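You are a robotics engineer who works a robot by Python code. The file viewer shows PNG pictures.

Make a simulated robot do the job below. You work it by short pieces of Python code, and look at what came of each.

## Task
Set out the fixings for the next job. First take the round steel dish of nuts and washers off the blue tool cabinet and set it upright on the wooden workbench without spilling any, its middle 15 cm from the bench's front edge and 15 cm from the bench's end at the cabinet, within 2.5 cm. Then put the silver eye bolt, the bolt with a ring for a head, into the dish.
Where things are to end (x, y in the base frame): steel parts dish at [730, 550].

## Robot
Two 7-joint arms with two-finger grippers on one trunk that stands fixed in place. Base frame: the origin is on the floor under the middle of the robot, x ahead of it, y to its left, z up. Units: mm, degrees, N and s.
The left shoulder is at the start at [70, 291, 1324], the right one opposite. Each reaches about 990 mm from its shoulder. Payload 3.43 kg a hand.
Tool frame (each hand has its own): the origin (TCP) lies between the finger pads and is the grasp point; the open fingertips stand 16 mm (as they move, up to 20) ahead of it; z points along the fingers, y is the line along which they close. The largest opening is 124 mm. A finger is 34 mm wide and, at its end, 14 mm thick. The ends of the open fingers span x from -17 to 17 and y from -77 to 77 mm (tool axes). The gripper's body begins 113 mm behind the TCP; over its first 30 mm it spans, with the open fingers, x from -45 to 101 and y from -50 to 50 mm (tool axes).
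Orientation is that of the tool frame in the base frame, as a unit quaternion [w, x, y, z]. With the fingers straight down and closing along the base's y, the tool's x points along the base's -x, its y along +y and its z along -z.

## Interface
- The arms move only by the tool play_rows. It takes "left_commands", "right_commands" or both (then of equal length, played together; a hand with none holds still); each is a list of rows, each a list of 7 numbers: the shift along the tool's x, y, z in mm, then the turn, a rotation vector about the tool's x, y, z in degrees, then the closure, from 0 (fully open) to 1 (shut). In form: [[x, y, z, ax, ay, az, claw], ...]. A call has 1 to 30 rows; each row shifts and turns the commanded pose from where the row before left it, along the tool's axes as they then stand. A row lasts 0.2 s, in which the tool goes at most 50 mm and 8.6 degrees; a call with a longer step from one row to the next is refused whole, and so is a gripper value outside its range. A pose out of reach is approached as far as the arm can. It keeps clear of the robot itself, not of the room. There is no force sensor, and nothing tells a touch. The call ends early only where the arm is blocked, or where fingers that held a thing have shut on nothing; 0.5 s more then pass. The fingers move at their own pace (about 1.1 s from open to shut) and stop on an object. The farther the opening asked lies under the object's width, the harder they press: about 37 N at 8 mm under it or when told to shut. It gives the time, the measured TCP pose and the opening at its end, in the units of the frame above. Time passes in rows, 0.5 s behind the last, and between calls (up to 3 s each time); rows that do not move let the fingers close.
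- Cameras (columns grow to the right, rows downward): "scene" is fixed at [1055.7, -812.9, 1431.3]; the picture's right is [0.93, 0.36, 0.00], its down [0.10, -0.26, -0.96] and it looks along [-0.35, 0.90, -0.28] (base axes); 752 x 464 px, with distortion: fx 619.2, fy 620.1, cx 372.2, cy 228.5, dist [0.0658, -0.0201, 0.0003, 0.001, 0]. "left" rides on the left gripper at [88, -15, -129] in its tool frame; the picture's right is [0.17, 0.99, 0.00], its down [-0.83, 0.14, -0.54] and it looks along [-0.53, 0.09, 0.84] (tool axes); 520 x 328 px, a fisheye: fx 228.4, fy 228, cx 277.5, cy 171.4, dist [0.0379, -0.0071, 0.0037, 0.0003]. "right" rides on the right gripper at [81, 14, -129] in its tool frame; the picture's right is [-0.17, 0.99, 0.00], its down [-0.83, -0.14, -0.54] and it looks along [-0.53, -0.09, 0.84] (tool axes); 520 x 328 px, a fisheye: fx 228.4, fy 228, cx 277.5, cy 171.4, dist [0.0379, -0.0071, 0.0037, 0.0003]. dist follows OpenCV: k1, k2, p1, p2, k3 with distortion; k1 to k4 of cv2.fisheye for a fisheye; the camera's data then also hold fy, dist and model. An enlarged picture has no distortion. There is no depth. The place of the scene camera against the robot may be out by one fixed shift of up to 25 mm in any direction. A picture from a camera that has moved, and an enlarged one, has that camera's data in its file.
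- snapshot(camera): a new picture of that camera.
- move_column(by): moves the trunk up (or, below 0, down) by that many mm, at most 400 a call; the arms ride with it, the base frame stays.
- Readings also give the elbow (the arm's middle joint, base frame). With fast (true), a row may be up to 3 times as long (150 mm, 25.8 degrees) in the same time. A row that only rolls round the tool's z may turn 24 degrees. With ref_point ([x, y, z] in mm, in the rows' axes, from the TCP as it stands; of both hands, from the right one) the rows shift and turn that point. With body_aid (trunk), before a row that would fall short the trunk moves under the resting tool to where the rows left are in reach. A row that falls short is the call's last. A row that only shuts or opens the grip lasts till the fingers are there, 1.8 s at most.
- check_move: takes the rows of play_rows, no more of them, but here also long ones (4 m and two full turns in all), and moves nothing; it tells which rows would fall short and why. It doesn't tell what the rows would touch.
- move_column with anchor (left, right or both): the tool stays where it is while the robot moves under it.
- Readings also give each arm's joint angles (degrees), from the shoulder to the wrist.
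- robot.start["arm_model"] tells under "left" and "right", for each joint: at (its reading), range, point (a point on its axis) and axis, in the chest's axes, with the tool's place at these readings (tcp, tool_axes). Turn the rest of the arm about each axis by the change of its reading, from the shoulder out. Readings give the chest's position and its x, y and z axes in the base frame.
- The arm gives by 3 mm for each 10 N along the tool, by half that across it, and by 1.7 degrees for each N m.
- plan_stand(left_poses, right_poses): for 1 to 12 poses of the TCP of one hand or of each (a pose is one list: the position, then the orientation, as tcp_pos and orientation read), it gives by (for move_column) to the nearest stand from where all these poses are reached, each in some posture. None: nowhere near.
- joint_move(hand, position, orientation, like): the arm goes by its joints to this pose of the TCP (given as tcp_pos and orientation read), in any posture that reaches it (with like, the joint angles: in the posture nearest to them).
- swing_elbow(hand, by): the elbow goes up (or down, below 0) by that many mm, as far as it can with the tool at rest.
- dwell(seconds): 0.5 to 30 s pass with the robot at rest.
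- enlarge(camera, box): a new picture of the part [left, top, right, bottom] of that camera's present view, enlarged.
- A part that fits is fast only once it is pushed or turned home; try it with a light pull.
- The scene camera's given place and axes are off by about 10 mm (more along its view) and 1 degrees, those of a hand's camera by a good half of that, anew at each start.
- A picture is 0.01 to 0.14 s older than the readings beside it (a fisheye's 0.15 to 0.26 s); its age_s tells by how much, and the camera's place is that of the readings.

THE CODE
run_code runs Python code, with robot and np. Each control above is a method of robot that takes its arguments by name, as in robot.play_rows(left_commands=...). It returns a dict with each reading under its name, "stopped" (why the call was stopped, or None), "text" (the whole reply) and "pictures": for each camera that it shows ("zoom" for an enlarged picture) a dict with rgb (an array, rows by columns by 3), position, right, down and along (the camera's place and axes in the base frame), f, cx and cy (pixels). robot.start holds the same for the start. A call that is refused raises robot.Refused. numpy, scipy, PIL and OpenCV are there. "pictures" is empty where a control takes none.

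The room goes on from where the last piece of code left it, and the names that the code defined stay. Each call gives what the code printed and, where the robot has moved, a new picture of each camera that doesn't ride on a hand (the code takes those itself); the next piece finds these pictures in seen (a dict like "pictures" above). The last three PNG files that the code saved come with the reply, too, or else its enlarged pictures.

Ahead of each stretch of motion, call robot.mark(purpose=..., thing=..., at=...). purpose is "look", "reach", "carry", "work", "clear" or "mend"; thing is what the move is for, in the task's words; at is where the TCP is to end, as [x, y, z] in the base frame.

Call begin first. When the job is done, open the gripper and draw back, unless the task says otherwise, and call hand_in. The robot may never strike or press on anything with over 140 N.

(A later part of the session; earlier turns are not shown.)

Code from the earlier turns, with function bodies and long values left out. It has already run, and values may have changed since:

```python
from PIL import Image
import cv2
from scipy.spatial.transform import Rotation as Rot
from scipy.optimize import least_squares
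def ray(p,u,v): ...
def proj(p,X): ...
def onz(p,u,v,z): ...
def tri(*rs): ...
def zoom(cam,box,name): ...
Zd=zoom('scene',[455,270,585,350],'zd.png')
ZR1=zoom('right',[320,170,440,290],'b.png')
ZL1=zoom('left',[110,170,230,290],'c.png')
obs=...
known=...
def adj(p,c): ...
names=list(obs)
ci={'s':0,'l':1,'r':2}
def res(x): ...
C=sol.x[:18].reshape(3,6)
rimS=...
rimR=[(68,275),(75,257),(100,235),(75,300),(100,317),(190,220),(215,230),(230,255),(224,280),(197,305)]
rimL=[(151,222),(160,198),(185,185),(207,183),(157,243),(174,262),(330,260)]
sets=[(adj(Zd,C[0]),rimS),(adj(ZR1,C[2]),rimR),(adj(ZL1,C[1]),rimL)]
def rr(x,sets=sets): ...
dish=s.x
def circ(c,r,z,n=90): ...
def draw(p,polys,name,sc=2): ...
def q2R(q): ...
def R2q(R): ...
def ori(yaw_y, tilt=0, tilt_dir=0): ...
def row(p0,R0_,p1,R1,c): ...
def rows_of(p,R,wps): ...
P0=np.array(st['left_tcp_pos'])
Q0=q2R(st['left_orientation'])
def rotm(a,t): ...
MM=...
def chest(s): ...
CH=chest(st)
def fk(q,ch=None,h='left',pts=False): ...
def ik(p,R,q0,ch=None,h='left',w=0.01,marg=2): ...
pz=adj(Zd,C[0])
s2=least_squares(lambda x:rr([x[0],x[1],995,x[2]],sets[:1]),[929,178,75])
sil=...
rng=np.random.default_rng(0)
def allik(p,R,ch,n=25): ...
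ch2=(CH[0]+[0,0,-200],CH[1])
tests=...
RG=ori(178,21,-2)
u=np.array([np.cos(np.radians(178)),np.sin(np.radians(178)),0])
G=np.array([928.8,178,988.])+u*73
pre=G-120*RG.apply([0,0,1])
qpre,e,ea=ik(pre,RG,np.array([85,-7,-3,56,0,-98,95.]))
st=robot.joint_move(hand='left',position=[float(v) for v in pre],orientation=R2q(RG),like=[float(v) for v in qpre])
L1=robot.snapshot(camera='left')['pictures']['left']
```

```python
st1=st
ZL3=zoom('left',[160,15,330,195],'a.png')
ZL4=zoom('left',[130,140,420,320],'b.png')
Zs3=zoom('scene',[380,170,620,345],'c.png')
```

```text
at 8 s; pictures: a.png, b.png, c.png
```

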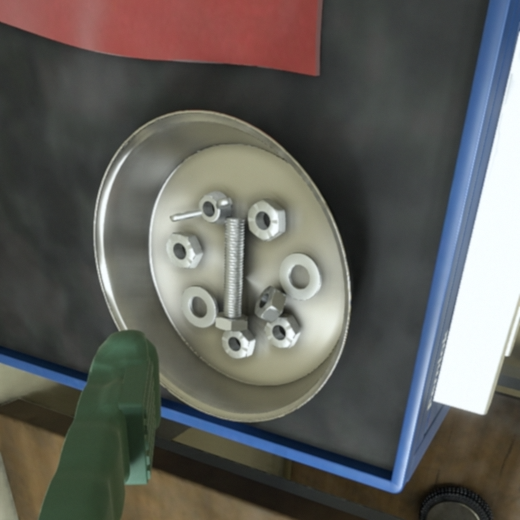

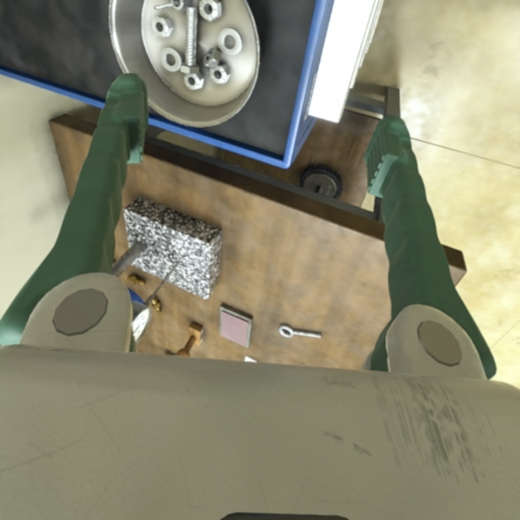

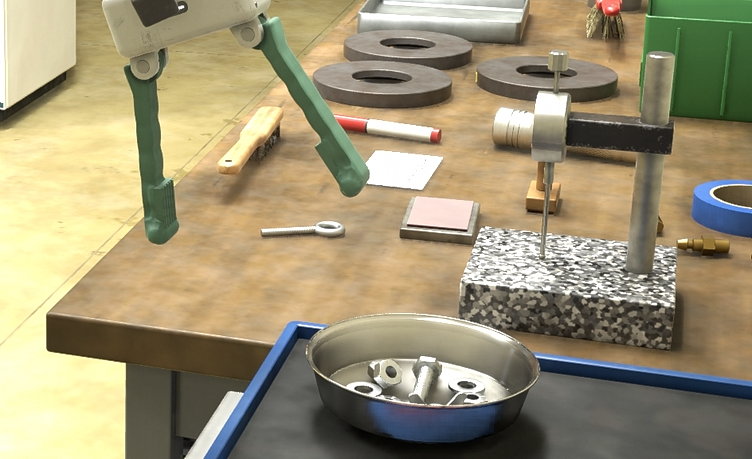

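```python
def adj(p,c):  # errors in the camera's own frame
    q=dict(p);B=np.stack([p['right'],p['down'],p['along']],1);B2=B@Rot.from_rotvec(np.radians(c[3:6])).as_matrix()
    q['position']=np.array(p['position'])+B@c[:3];q['right'],q['down'],q['along']=B2.T
    return q
def tl(s,v): return np.array(s['left_tcp_pos'])+q2R(s['left_orientation']).apply(v)
obs['cc'].append(('l',ZL3,399,492));obs['cl'].append(('l',ZL3,319,75));obs['bc'].append(('l',ZL4,467,270));obs['bb'].append(('l',ZL4,50,120))
obs['ring'].append(('l',ZL4,286,331));obs['tip'].append(('l',ZL4,321,335));obs['cb'].append(('l',L1,212/2-.25,243/2-.25));obs['g2'].append(('l',ZL4,208,299))
obs['wa']=[('s',Zd,232,277),('l',ZL3,300,276)];obs['wb']=[('s',Zd,458,268),('l',ZL3,199,307)];obs['nb']=[('s',Zd,470,296),('l',ZL3,180,251)]
known=known[:4]+[('s',Zs3,159,243,tl(st1,[0,69.5,16])),('s',Zs3,356,193,tl(st1,[0,-69.5,16]))]
rimL3=[(94,235),(99,190),(117,150),(150,121),(190,110),(230,116),(270,138),(305,172),(333,218),(348,265),(351,305),(344,345),(325,385),(295,411),(255,422),(215,417),(180,401),(110,310),(98,272)]
rims=[('s',Zd,rimS,1.5),('r',ZR1,rimR,1.5),('l',ZL1,rimL,1.5),('l',ZL3,rimL3,.7)]
def BA():
    global names,C,dish,PT
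    names=list(obs)
    X0=np.concatenate([tri(*[ray(p,u,v) for _,p,u,v in obs[n]])[0] for n in names])
    def f(x):
        C=x[4:22].reshape(3,6)
        r=[rr(x[:4],[(adj(p,C[ci[c]]),pts)])/s for c,p,pts,s in rims]
        return np.concatenate(r+[res(x[4:])])
    sol=least_squares(f,np.concatenate([[929,178,995,76],np.zeros(18),X0]),loss='soft_l1')
    C=sol.x[4:22].reshape(3,6);dish=sol.x[:4];PT=dict(zip(names,sol.x[22:].reshape(-1,3)))
    print(C.round(2),sol.cost,'dish',dish.round(1))
    print({n:X.round(1).tolist() for n,X in PT.items()})
    print('known',[(proj(adj(p,C[0]),P)[0]-[u,v]).round(1) for c,p,u,v,P in known])
    return sol
sol=BA();print(sol.fun.round(1))
for c in (np.zeros(6),C[1]):
    print(least_squares(lambda x:rr([*x,75.5],[(adj(ZL3,c),rimL3)]),[929,178,995]).x)
draw(adj(ZL4,C[1]),[[tl(st1,[x,y,16]) for x in (-17,0,17) for y in (-77,-62,62,77)]],'a.png')
draw(adj(Zs3,C[0]),[[tl(st1,[x,y,16]) for x in (-17,0,17) for y in (-77,-62,62,77)],circ(dish,dish[3],dish[2])],'b.png')
```

```text
[[  1.14  -4.54 -22.92  -0.86  -0.15   0.44]
 [  0.66   8.35   0.49  -0.56   0.11  -0.32]
 [  9.68  -2.43 -11.14  -0.24  -0.05  -0.38]] 35.777272632693 dish [933.6 181.8 999.2  75.8]
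{'bc': [581.1, 402.8, 894.0], 'ring': [770.5, 692.4, 900.3], 'tip': [709.5, 658.0, 899.9], 'cc': [822.3, 290.5, 966.0], 'g1': [1091.0, 499.0, 939.3], 'g2': [920.8, 647.1, 934.6], 'p1': [844.5, 705.5, 908.3], 'p2': [900.7, 709.2, 909.7], 'p3': [837.7, 796.0, 909.3], 'p4': [895.6, 800.8, 909.5], 'w1': [836.2, 865.7, 894.1], 'w2': [758.7, 865.6, 894.1], 'bh': [644.2, 770.6, 934.3], 'cl': [902.3, 85.8, 961.9], 'bb': [1282.4, 407.5, 894.1], 'cb': [1281.6, 292.5, 966.3], 'wa': [897.6, 172.7, 974.8], 'wb': [961.2, 204.1, 974.5], 'nb': [968.5, 173.4, 980.0]}
known [array([-2.4,  3.8]), array([-2.7,  2.5]), array([-0.7, -0.5]), array([-0.7, -1.3]), array([ 2.6, -5.1]), array([-4.5, -1.7])]
[-0.  -0.2 -0.3  0.4  0.7  0.4  0.5  0.6 -0.4 -0.7 -0.8 -0.5 -0.1 -0.
  0.7  0.8  1.   1.   0.3 -0.1 -0.3  0.2  0.2 -0.5  0.2 -0.   0.2 -0.8
 -0.4  0.3 -0.6 -0.   0.2 -0.6 -0.1 -0.3 -0.8 -0.1  0.2  0.4 -0.  -0.
 -0.  -0.4 -0.2  0.1  0.4  0.2 -0.5 -0.1 -0.3 -0.5  0.3  1.7 -0.2  0.1
  0.4 -0.2 -1.  -0.6  1.4  0.4  0.1 -0.2 -0.2 -0.5  0.3  0.1 -0.4  0.3
  0.4 -1.7  0.1 -0.2 -0.1  0.3  0.2 -0.5  0.5 -1.3  1.  -0.2 -1.5 -0.
  0.4 -0.8  0.2  0.2 -0.5  5.5 -0.2  0.2  1.1  2.7 -0.  -0.3  0.2  2.
 -0.2 -0.7  0.7 -1.  -0.2  0.2  0.1  0.2 -0.  -0.  -0.3  0.4  0.1  0.2
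 -0.   0.4  0.2 -0.3 -0.1 -0.1 -0.  -0.1 -0.1 -0.3  0.3  0.2 -1.  -0.2
  0.1  0.1 -0.  -0.2  0.3 -0.1 -0.2 -0.6 -0.1  0.1  0.1  0.1 -0.8  0.3
 -0.6 -0.  -0.7 -0.4 -1.3  0.6  0.7 -0.2 -0.5  0.5  0.4  0.   0.3  0.
 -0.  -0.4  0.2  0.2 -0.3  0.2 -0.3  0.1 -0.1  0.1 -0.2  0.1 -0.   0.
 -0.   0.  -0.6  0.9 -0.7  0.6 -0.2 -0.1 -0.2 -0.3  0.7 -1.3 -1.1 -0.4
  0.1 -0.3 -1.3 -1.2 -0.2  0.6  0.2  2.4  0.1 -1.4  0.3 -0.8  2.8 -0.7
 -3.2 -0.6 -0.1 -1.  -0.2 -0.1 -0.2 -0.3]
[936.65870276 171.20650305 996.4494656 ]
[ 932.86677046  181.5495429  1000.37001624]
at 8 s; pictures: a.png, b.png
```

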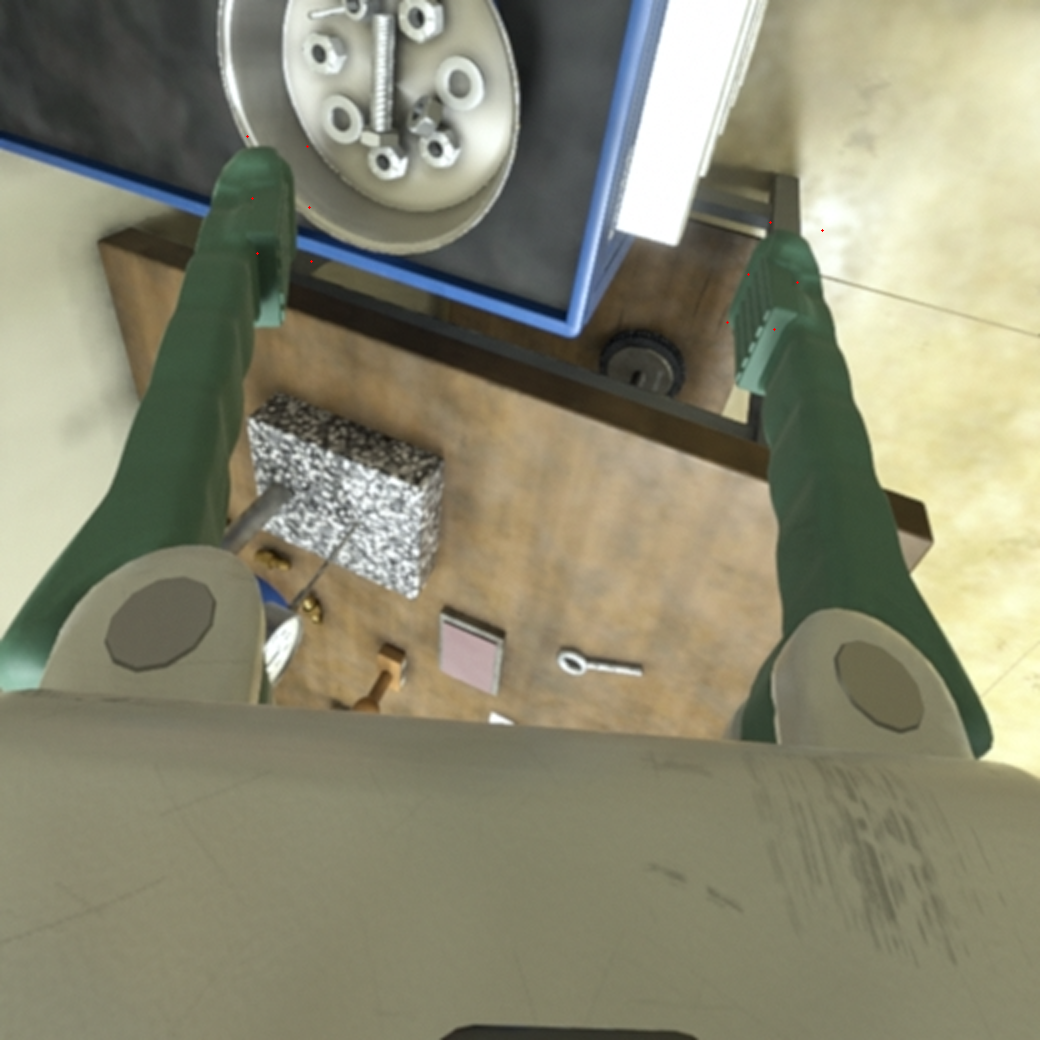

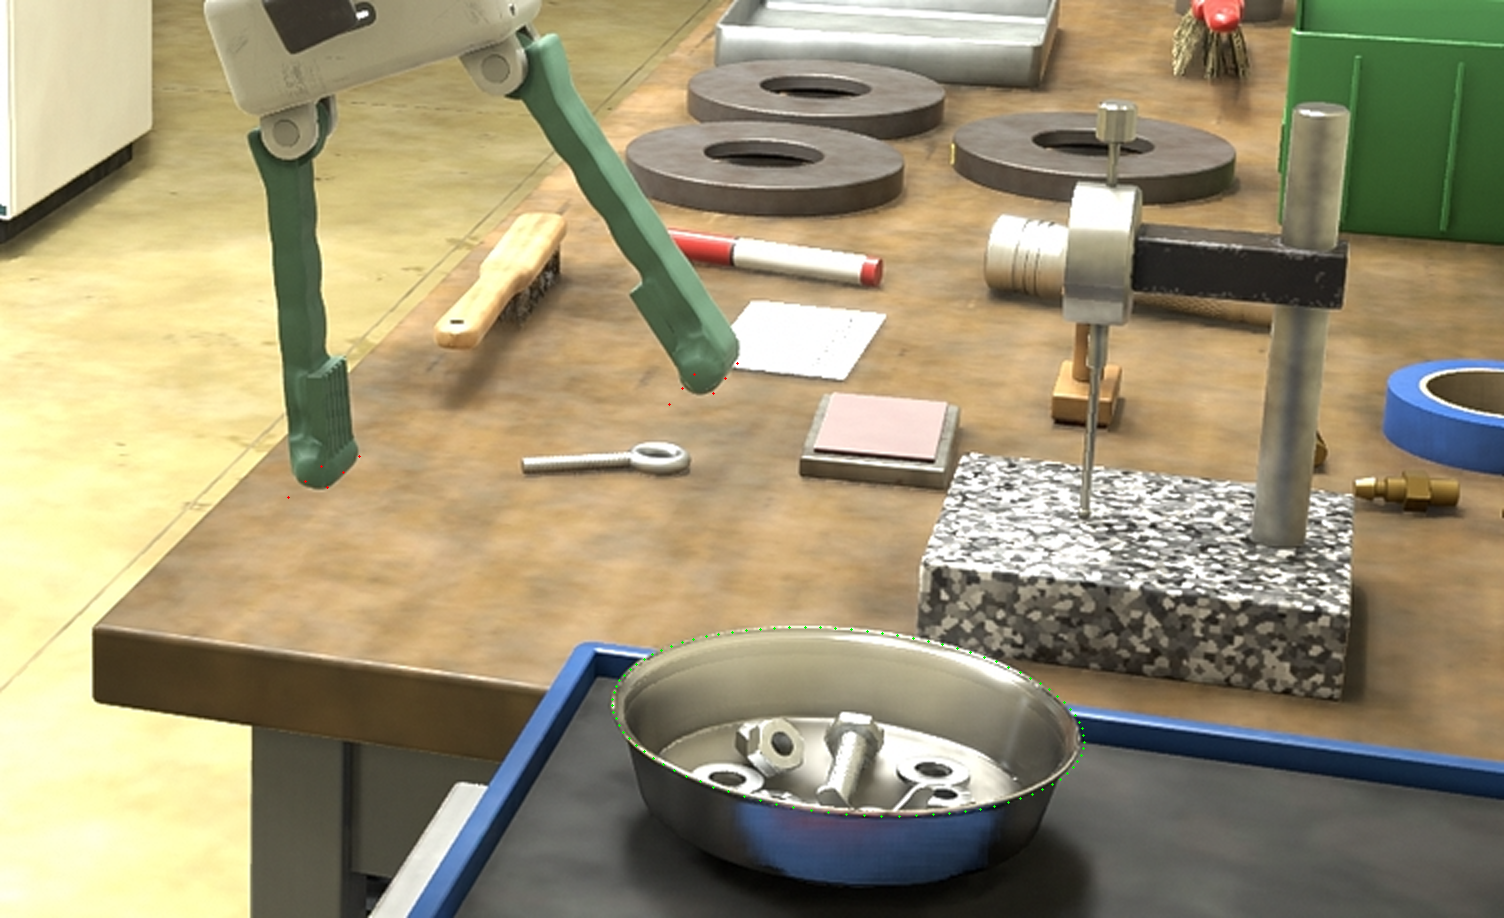

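```python
from scipy.spatial.transform import Slerp
def cur(s): return np.array(s['left_tcp_pos'],float),q2R(s['left_orientation'])
def ease(n): 
    t=np.arange(1,n+1)/n;return t*t*(3-2*t)
def line(p0,R0_,p1,R1,n,c):
    sl=Slerp([0,1],Rot.concatenate([R0_,R1]));return [(p0+(np.array(p1)-p0)*s,sl(s),c) for s in ease(n)]
def show(s): print(s['stopped'],{k:s[k] for k in ('clock','left_tcp_pos','left_orientation','left_width','left_joint angles','left_elbow','chest position')})
G=np.array([932.7,180,995.5])+u*72
p,Rc=cur(st)
rws=rows_of(p,Rc,line(p,Rc,G,RG,9,0.76))
ck=robot.check_move(left_commands=rws)['text'];print(G,ck)
if 'every row' in ck:
    st=robot.play_rows(left_commands=rws);show(st)
    Zs4=zoom('scene',[445,265,575,350],'a.png')
    ZL5=zoom('left',[120,40,350,250],'b.png')
```

```text
[860.74386045 182.51276376 995.5       ] every row is in reach
None {'clock': 10.5, 'left_tcp_pos': [860.8, 185.8, 995.8], 'left_orientation': [0.129, -0.682, 0.708, -0.13], 'left_width': 29.7, 'left_joint angles': [88.2, -5.7, -6.8, 39.4, -6.2, -81.7, 103.1], 'left_elbow': [426.5, 247.9, 1179.0], 'chest position': [51.9, -0.2, 1331.5]}
at 11 s; pictures: scene, a.png, b.png
```

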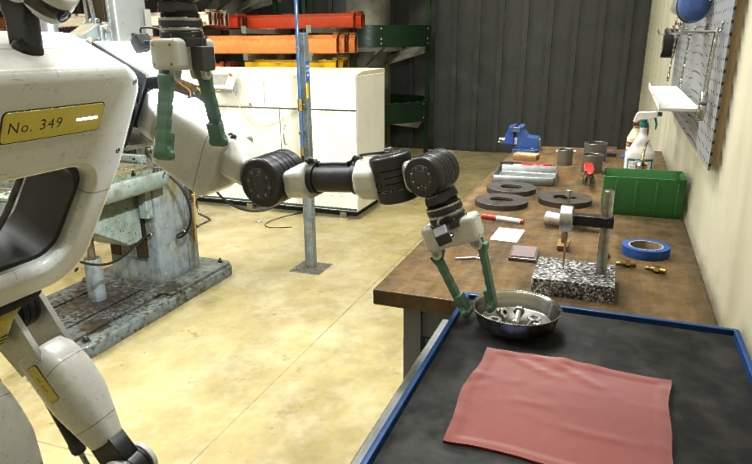

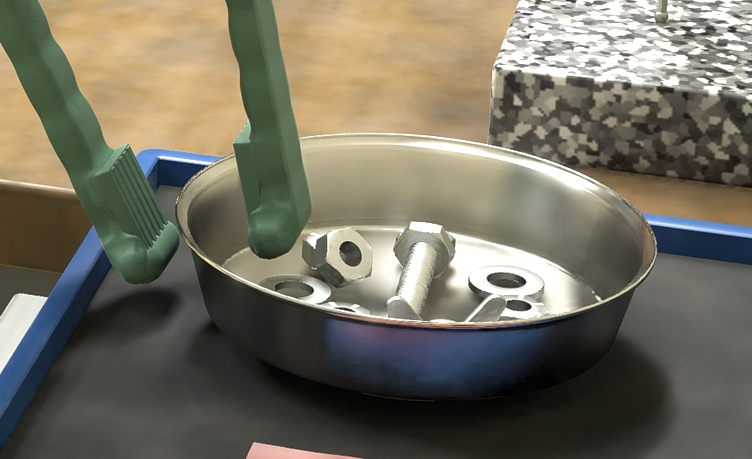

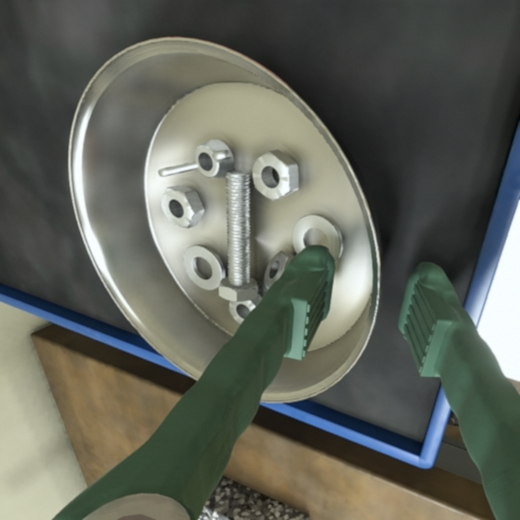

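```python
st2=st
rimL5=[(68,165),(73,120),(92,78),(125,48),(170,37),(215,43),(262,67),(303,101),(340,150),(367,205),(380,255),(379,305),(367,345),(345,377),(315,397),(280,403),(170,361),(130,322),(97,268),(76,215)]
rims.append(('l',ZL5,rimL5,.5))
obs['wb'].append(('l',ZL5,204,267));obs['nb'].append(('l',ZL5,176,208));obs['cc'].append(('l',ZL5,430,469));obs['bb'].append(('l',ZL5,31,337))
sol=BA()
floor=[(146,180),(152,140),(175,103),(210,84),(250,83),(155,235),(185,288),(220,326)]
print('floor',least_squares(lambda x:rr([dish[0],dish[1],x[0],x[1]],[(adj(ZL5,C[1]),floor)]),[972,60]).x)
w=st['left_width']/2
pts=[tl(st,[x,y,z]) for x in (-12,12) for y in (-w,w) for z in (-20,-10,0,10,20)]
draw(adj(ZL5,C[1]),[pts,circ(dish,dish[3],dish[2])],'a.png')
draw(adj(Zs4,C[0]),[pts,circ(dish,dish[3],dish[2])],'b.png')
```

```text
[[  3.07   3.79 -30.25  -0.56  -0.23   0.69]
 [  1.44   9.96  -0.76  -0.26   0.21  -0.09]
 [  8.55  -6.29 -13.51  -0.19  -0.1   -0.17]] 53.8968184521487 dish [935.3 181.8 994.5  77.1]
{'bc': [579.2, 404.5, 892.0], 'ring': [770.4, 694.9, 898.2], 'tip': [709.1, 660.5, 897.9], 'cc': [821.8, 291.8, 961.9], 'g1': [1092.9, 500.1, 935.1], 'g2': [921.7, 649.3, 931.6], 'p1': [844.9, 707.9, 905.9], 'p2': [901.4, 711.5, 907.1], 'p3': [838.2, 798.7, 907.3], 'p4': [896.4, 803.4, 907.2], 'w1': [836.5, 868.6, 892.2], 'w2': [758.6, 868.8, 892.3], 'bh': [643.5, 773.3, 933.2], 'cl': [903.0, 84.3, 957.2], 'bb': [1282.1, 406.6, 892.1], 'cb': [1283.9, 291.6, 961.7], 'wa': [898.4, 173.2, 969.9], 'wb': [962.8, 203.9, 969.5], 'nb': [970.3, 172.8, 975.4]}
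known [array([1.1, 1.6]), array([-0.8,  1.8]), array([-0.9,  0.3]), array([-1.2,  0.1]), array([ 1.9, -9.5]), array([-6.9, -7.5])]
floor [962.32418808  66.18360658]
at 11 s; pictures: a.png, b.png
```

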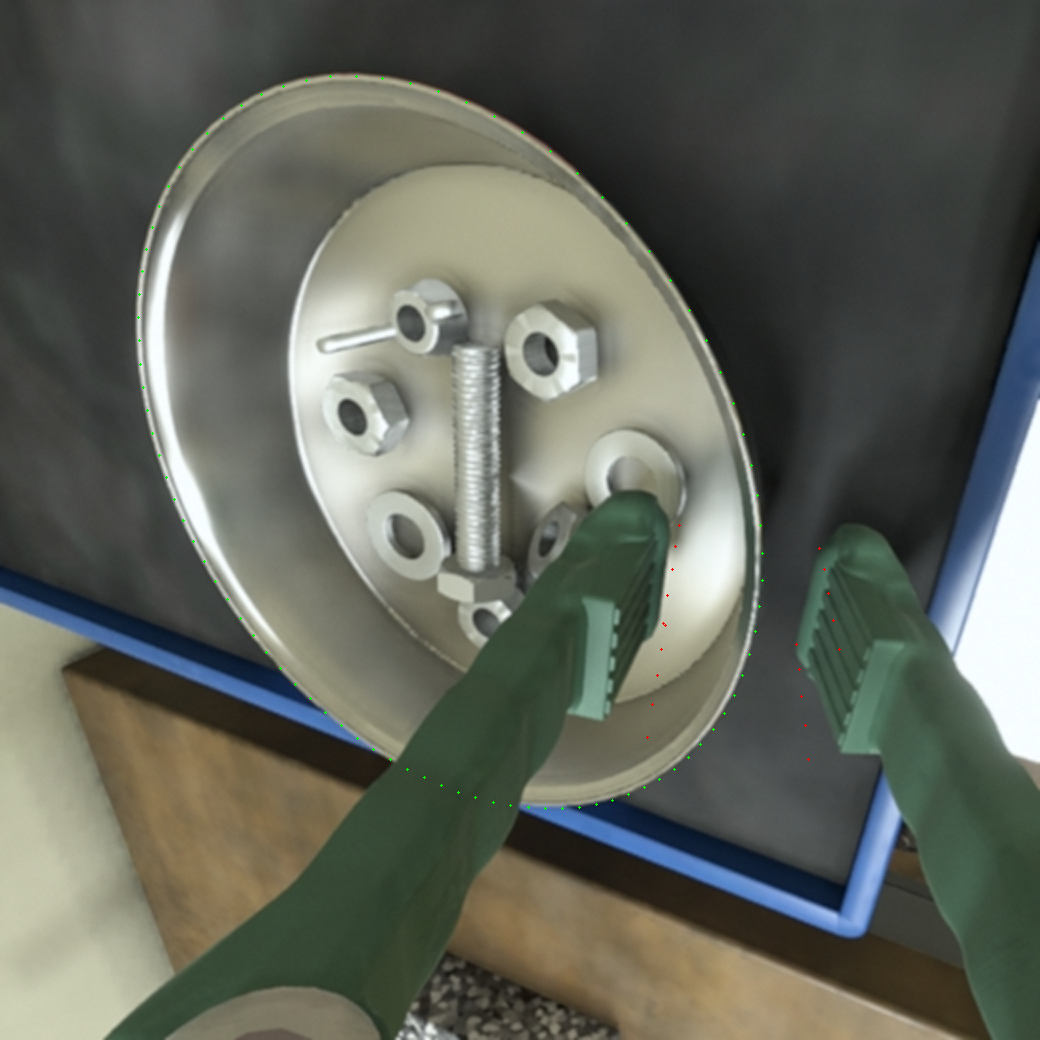

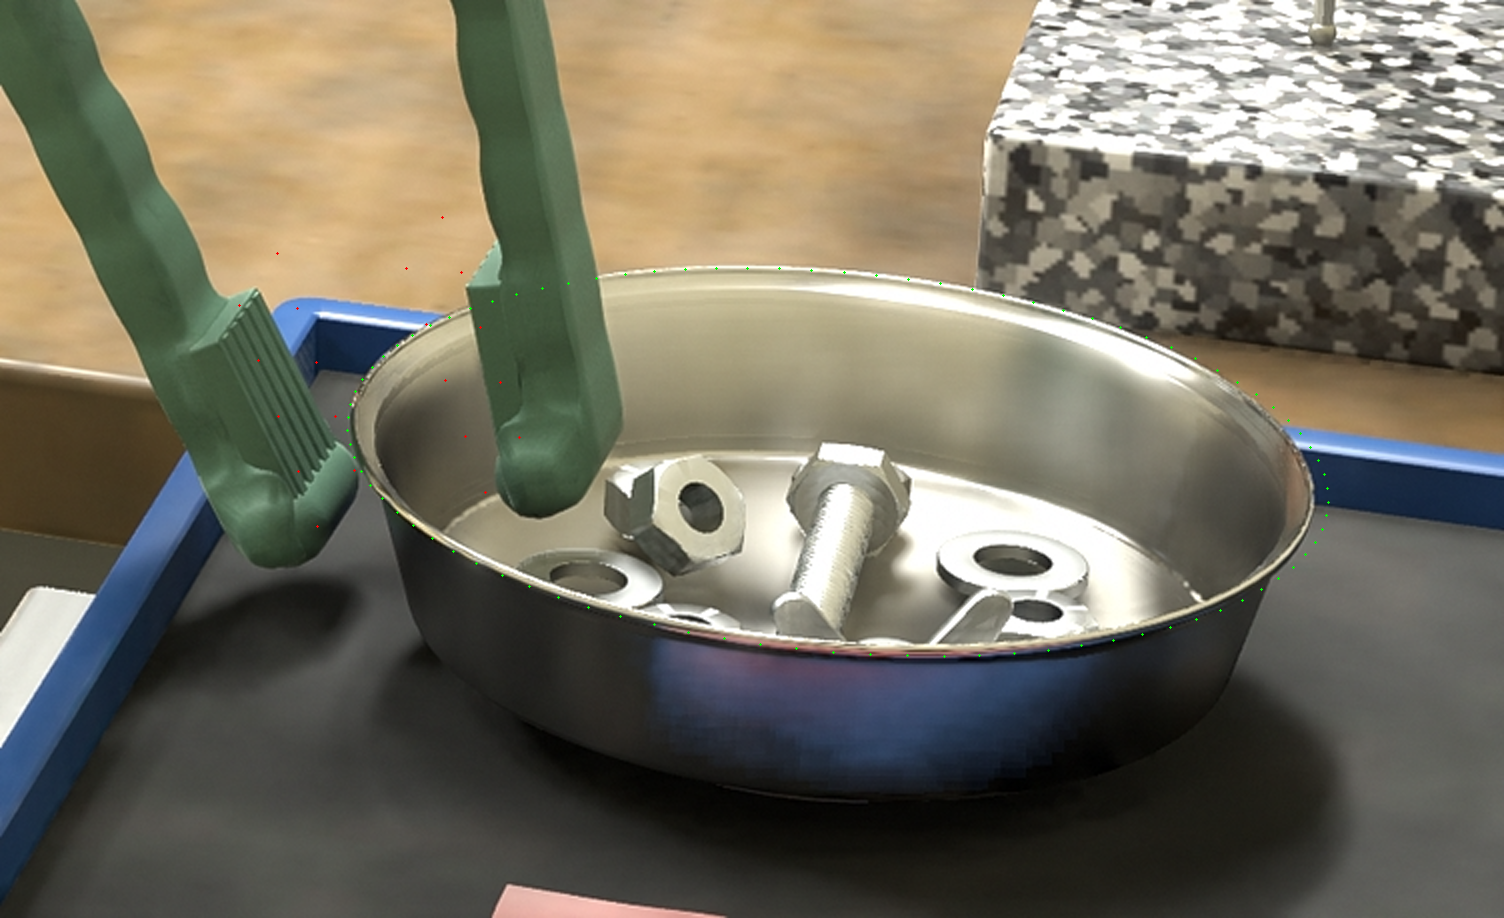

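```python
st=robot.play_rows(left_commands=[[1.5,0,1.5,0,0,0,1],[0,0,0,0,0,0,1]]);show(st);stG=st
Zs5=zoom('scene',[445,240,575,350],'a.png')
if st['stopped'] is None and st['left_width']<10:
    robot.mark(purpose='carry',thing='steel dish of nuts and washers',at=[662.,526.,932.])
    p,Rc=cur(st)
    rws=rows_of(p,Rc,line(p,Rc,p+[-4,4,42],Rc,6,1))
    st=robot.play_rows(left_commands=rws);show(st)
    Zs6=zoom('scene',[445,240,575,350],'b.png')
    ZL6=zoom('left',[120,40,350,250],'c.png')
```

```text
None {'clock': 11.4, 'left_tcp_pos': [861.5, 182.3, 993.5], 'left_orientation': [0.128, -0.683, 0.707, -0.13], 'left_width': 3.0, 'left_joint angles': [88.4, -5.9, -6.9, 38.6, -6.0, -81.1, 103.2], 'left_elbow': [425.9, 249.0, 1177.7], 'chest position': [52.0, 0.1, 1331.5]}
None {'clock': 13.0, 'left_tcp_pos': [857.3, 186.5, 1036.0], 'left_orientation': [0.129, -0.682, 0.708, -0.13], 'left_width': 9.5, 'left_joint angles': [89.3, -5.9, -5.8, 43.8, -6.1, -87.1, 102.4], 'left_elbow': [427.5, 247.9, 1187.5], 'chest position': [51.7, -0.2, 1331.5]}
at 13 s; pictures: scene, a.png, b.png, c.png
```

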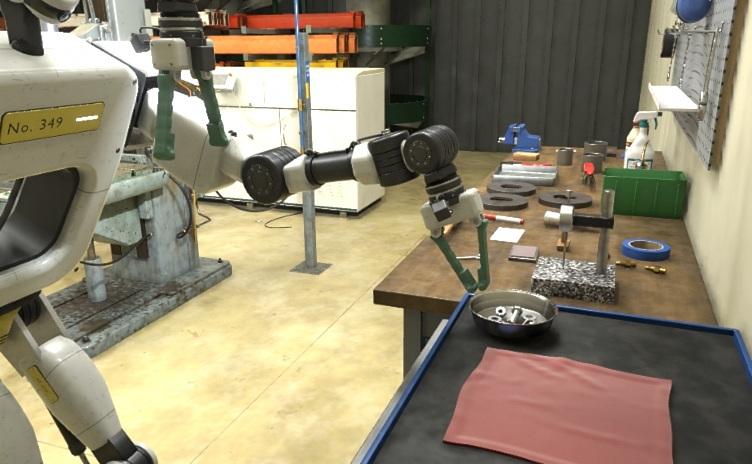

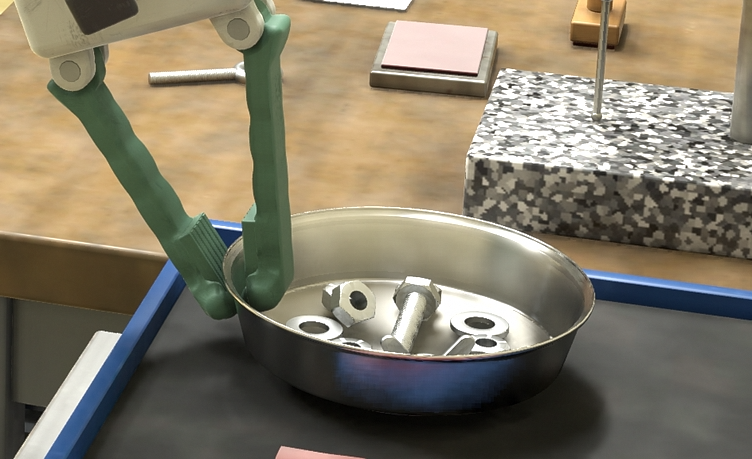

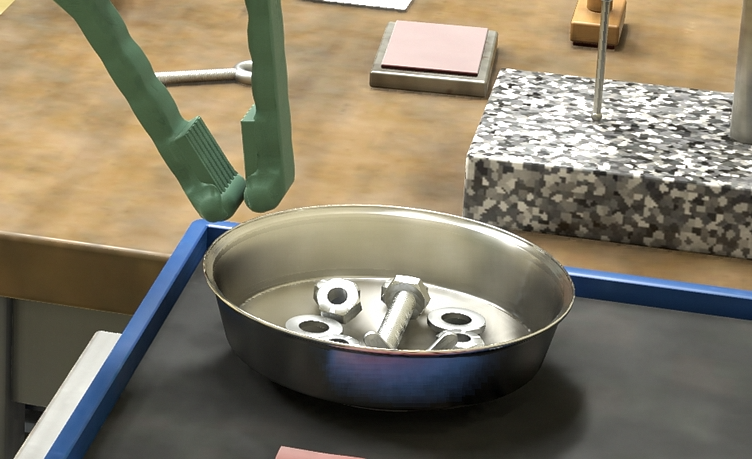

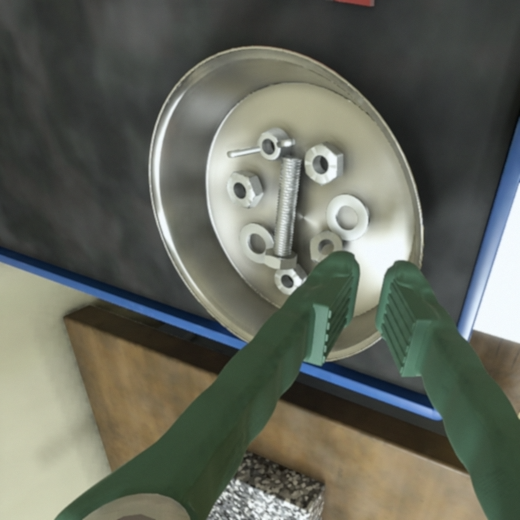

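```python
print(st['text'])
s_=robot.snapshot(camera='left');print(s_['text']);print(s_.keys())
Zs7=zoom('scene',[425,225,535,305],'a.png')
ZL7=zoom('left',[120,40,350,250],'b.png')
Zs8=zoom('scene',[455,280,575,354],'c.png')
Image.fromarray((255*(Zs8['rgb']/255.)**0.45).astype(np.uint8)).resize((1504,918),Image.LANCZOS).save('c.png')
Image.fromarray(Zs7['rgb']).resize((1504,918),Image.LANCZOS).save('a.png')
```

```text
clock: 13.0
left_tcp_pos: [857.3, 186.5, 1036.0]
left_orientation: [0.129, -0.682, 0.708, -0.13]
left_width: 9.5
left_joint angles: [89.3, -5.9, -5.8, 43.8, -6.1, -87.1, 102.4]
left_elbow: [427.5, 247.9, 1187.5]
right_tcp_pos: [432.6, -11.9, 1287.2]
right_orientation: [0.0, 0.0, 1.0, 0.0]
right_width: 124.1
right_joint angles: [167.2, 4.1, -104.6, 99.3, -69.6, 49.4, -172.5]
right_elbow: [314.9, -287.2, 1622.8]
left joints allow a turn about the tool's z of: [330.0, -130.0]
trunk travel left (down, up): [-478.0, 113.0]
chest position: [51.7, -0.2, 1331.5]
chest axes: [[0.9055, 0.0, -0.4243], [0.0, 1.0, 0.0], [0.4243, 0.0, 0.9055]]
taken
dict_keys(['stopped', 'text', 'taken', 'pictures'])
at 13 s; pictures: b.png, c.png, a.png
```

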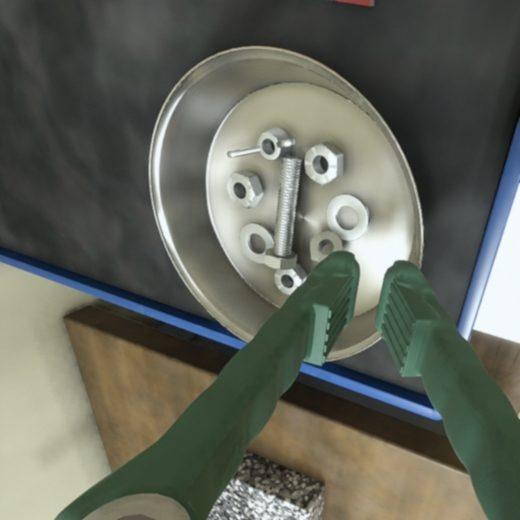

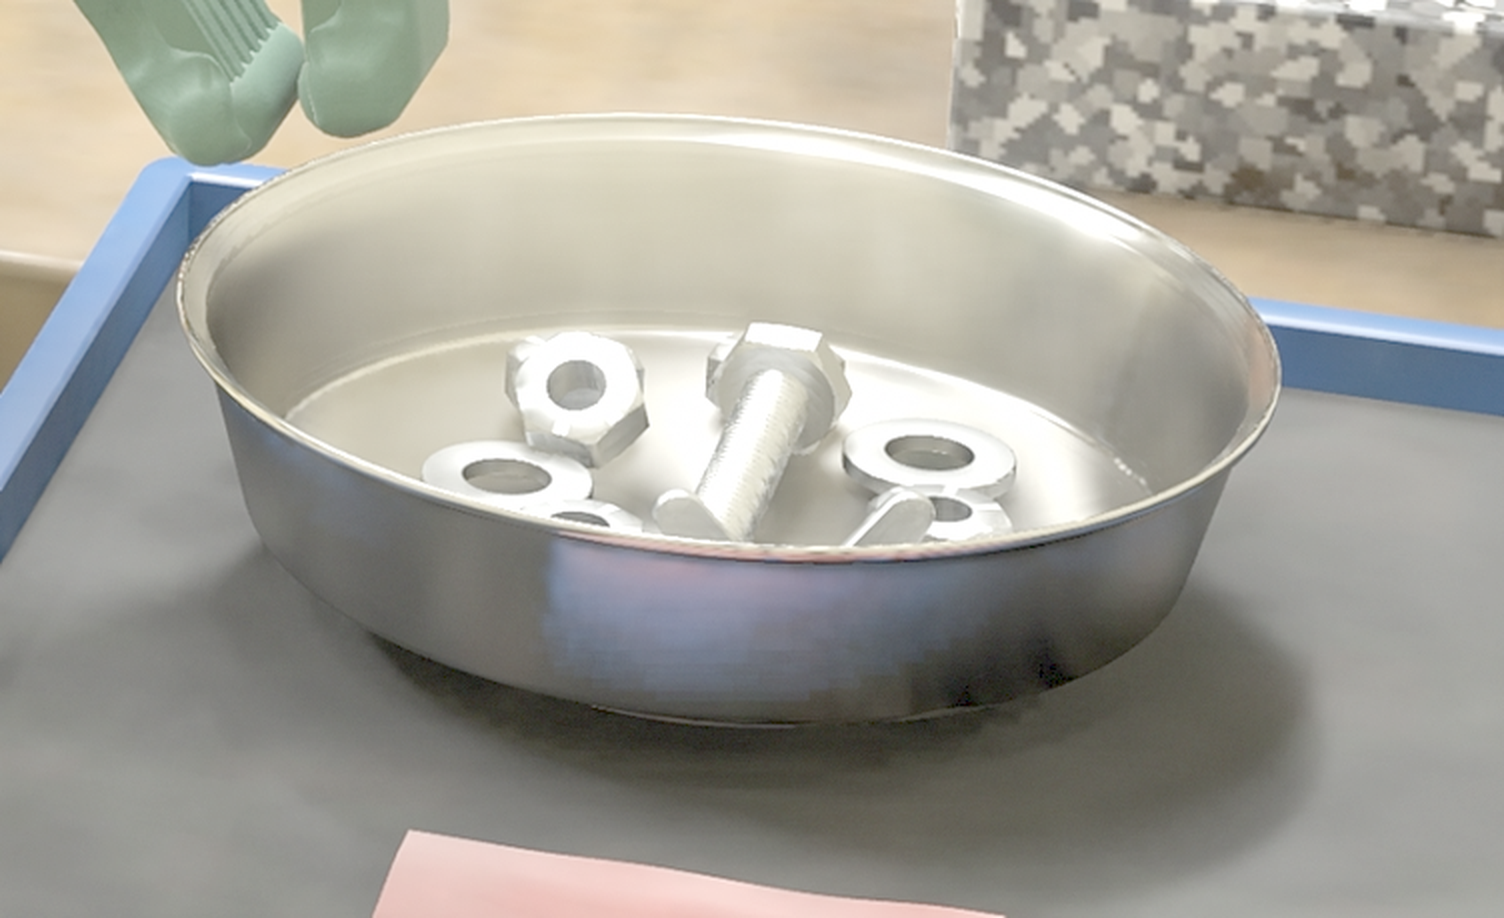

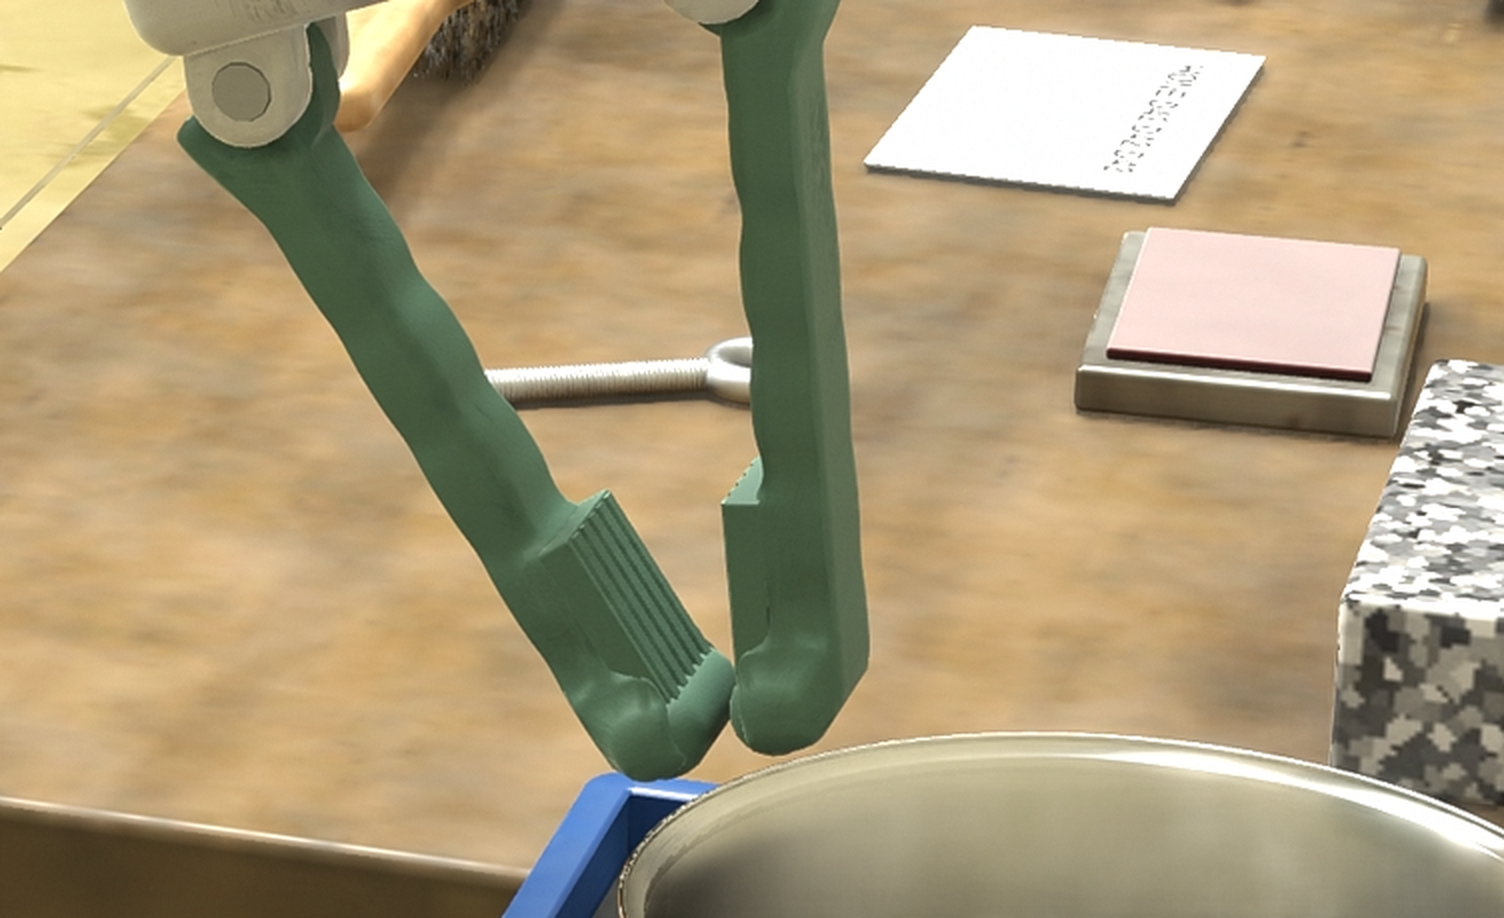

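```python
La=s_['pictures']['left'];print(La['age_s'])
st=robot.dwell(seconds=0.5);print(st['text'])
Lb=robot.snapshot(camera='left')['pictures']['left']
Image.fromarray(np.hstack([La['rgb'][40:260,140:380],Lb['rgb'][40:260,140:380]])).resize((1440,660),Image.LANCZOS).save('a.png')
Zs9=zoom('scene',[445,240,575,350],'b.png')
Image.fromarray(Zs5['rgb'][170:400,130:400]).resize((1350,1150),Image.LANCZOS).save('c.png')
```

```text
0.23
clock: 13.7
left_tcp_pos: [857.3, 186.6, 1035.5]
left_orientation: [0.129, -0.682, 0.708, -0.13]
left_width: 0.2
left_joint angles: [89.3, -5.9, -5.9, 43.8, -6.1, -87.1, 102.4]
left_elbow: [424.3, 248.4, 1184.5]
right_tcp_pos: [432.7, -11.9, 1287.1]
right_orientation: [0.0, 0.0, 1.0, 0.0]
right_width: 124.1
right_joint angles: [167.2, 4.1, -104.6, 99.3, -69.6, 49.4, -172.5]
right_elbow: [314.9, -287.2, 1622.8]
trunk travel left (down, up): [-478.0, 113.0]
chest position: [51.9, -0.2, 1331.5]
chest axes: [[0.9055, 0.0, -0.4244], [0.0, 1.0, 0.0], [0.4244, 0.0, 0.9055]]
at 14 s; pictures: scene, a.png, b.png, c.png
```

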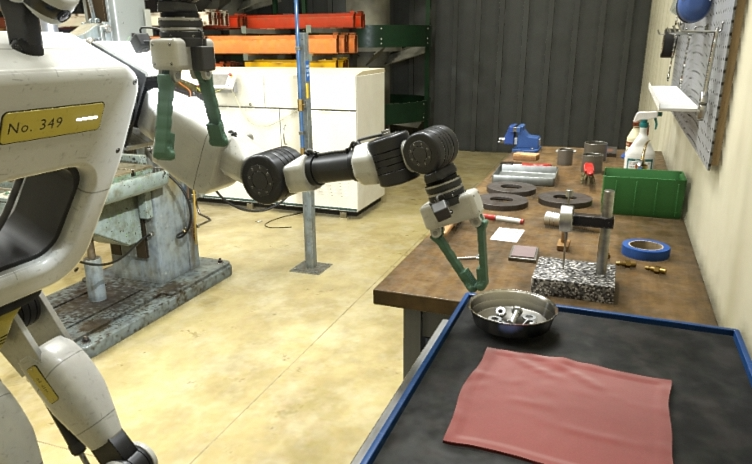

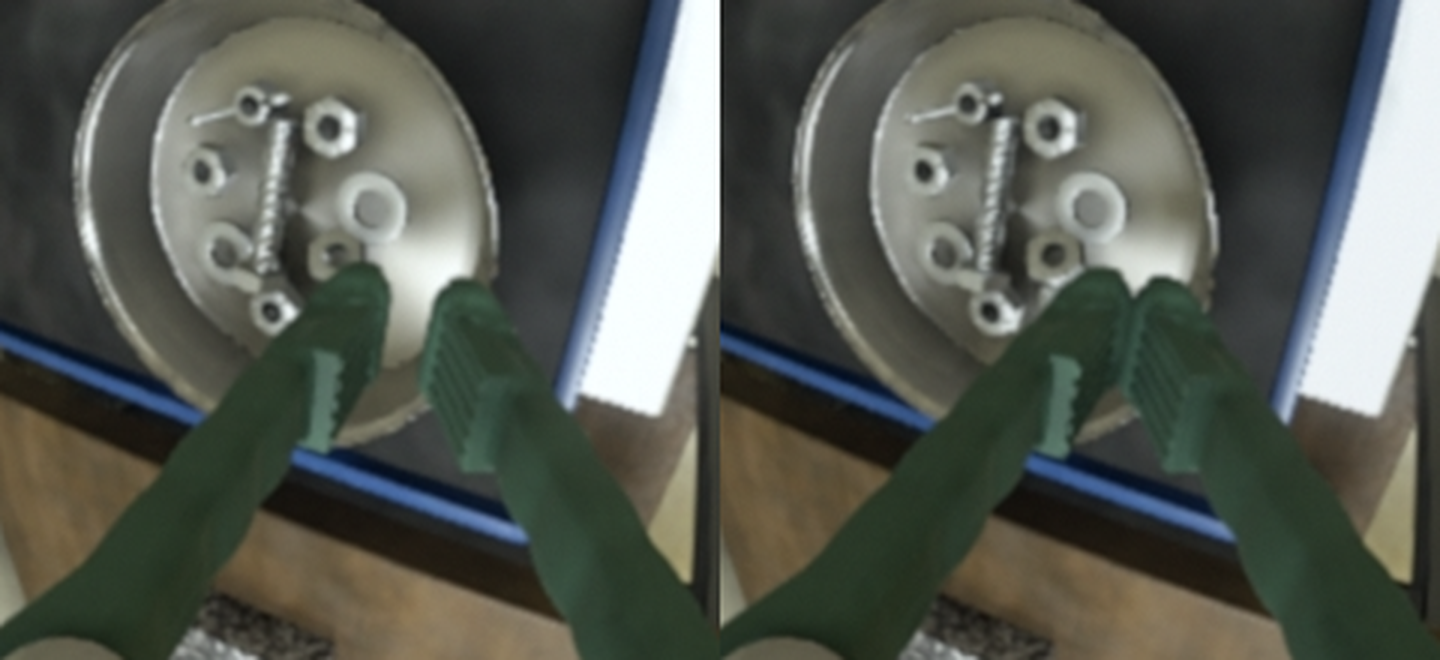

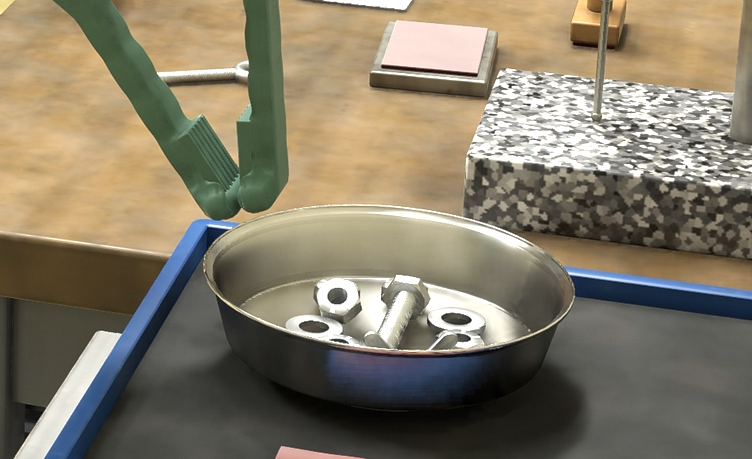

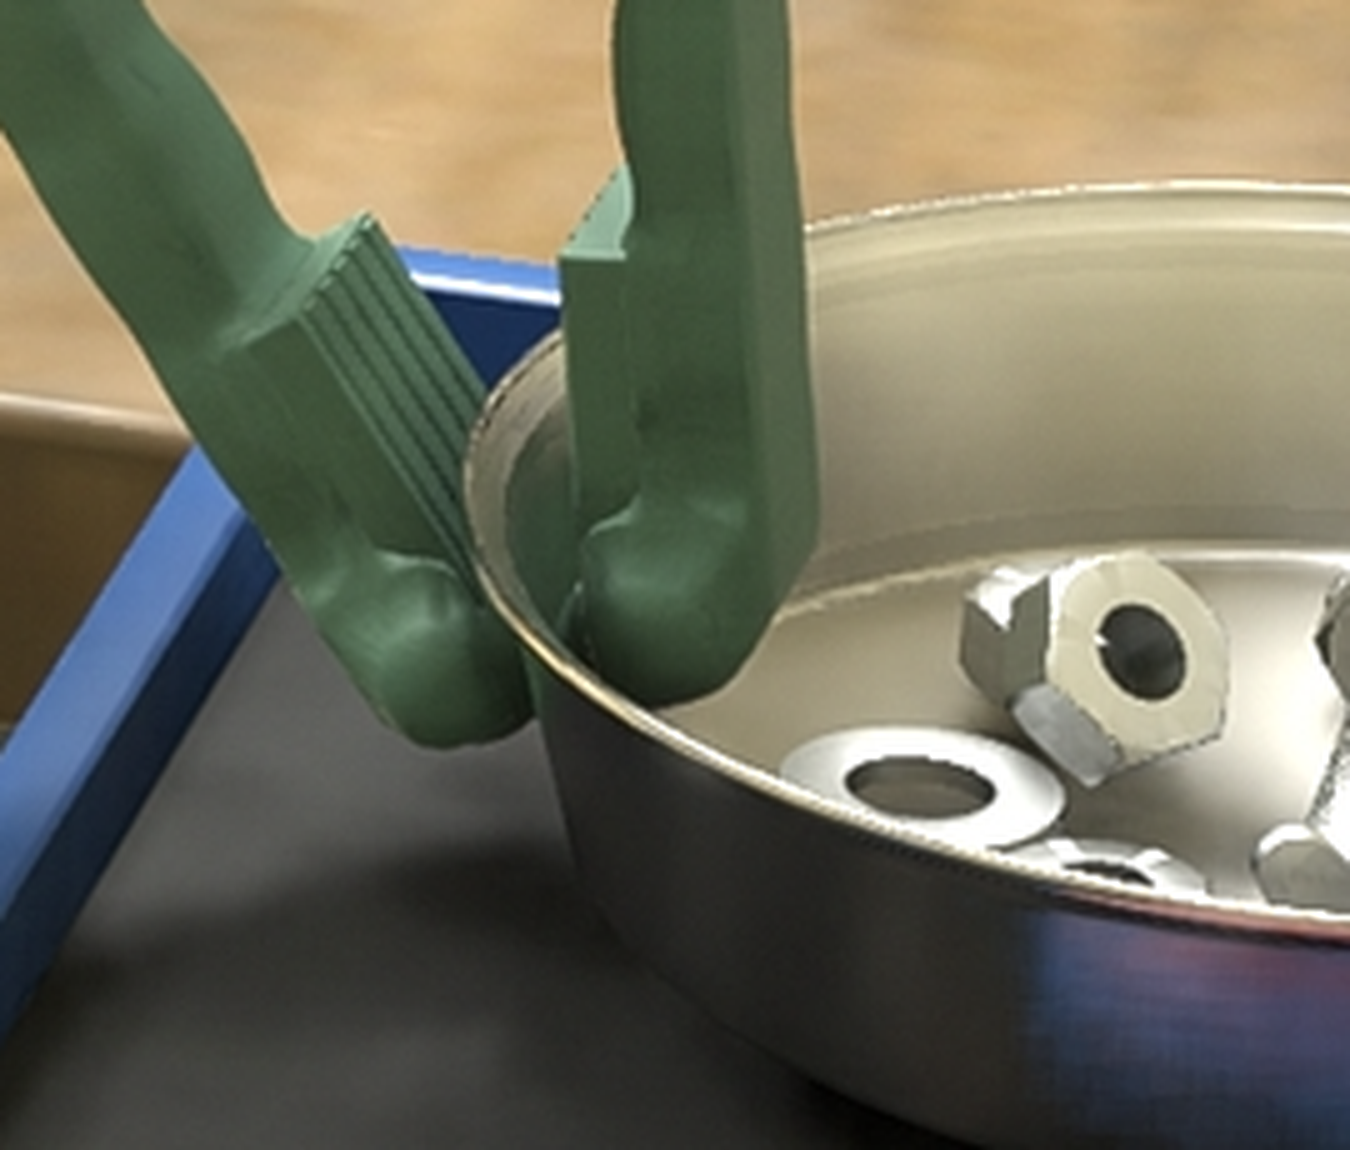

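```python
st3=st
ZL8=zoom('left',[130,50,320,240],'a.png')
Zs10=zoom('scene',[448,262,568,342],'b.png')
Image.fromarray(ZL8['rgb']).resize((1040,1040),Image.LANCZOS).save('a.png')
Image.fromarray((255*(Zs10['rgb']/255.)**0.8).astype(np.uint8)).resize((1504,918),Image.LANCZOS).save('b.png')
print(ZL7['f'],ZL7['age_s'],Zs7['age_s'])
# remap the plain snapshot to the enlarged view for comparison of the finger gap
def remap(src,dst):
    h,w=dst['rgb'].shape[:2];uu,vv=np.meshgrid(np.arange(w),np.arange(h))
    n=np.stack([(uu-dst['cx'])/dst['f'],(vv-dst['cy'])/dst['f'],np.ones_like(uu)],-1).reshape(1,-1,3).astype(float)
    K=np.array([[src['f'],0,src['cx']],[0,src['fy'],src['cy']],[0,0,1.]])
    m=cv2.fisheye.projectPoints(n,np.zeros(3),np.zeros(3),K,np.array(src['dist']))[0].reshape(h,w,2).astype(np.float32)
    return cv2.remap(src['rgb'],m[...,0],m[...,1],cv2.INTER_CUBIC)
Image.fromarray(np.vstack([remap(La,ZL7)[180:390,200:480],ZL7['rgb'][180:390,200:480]])).resize((840,1260),Image.LANCZOS).save('c.png')
```

```text
404.7 0.23 0.023
at 14 s; pictures: a.png, b.png, c.png
```

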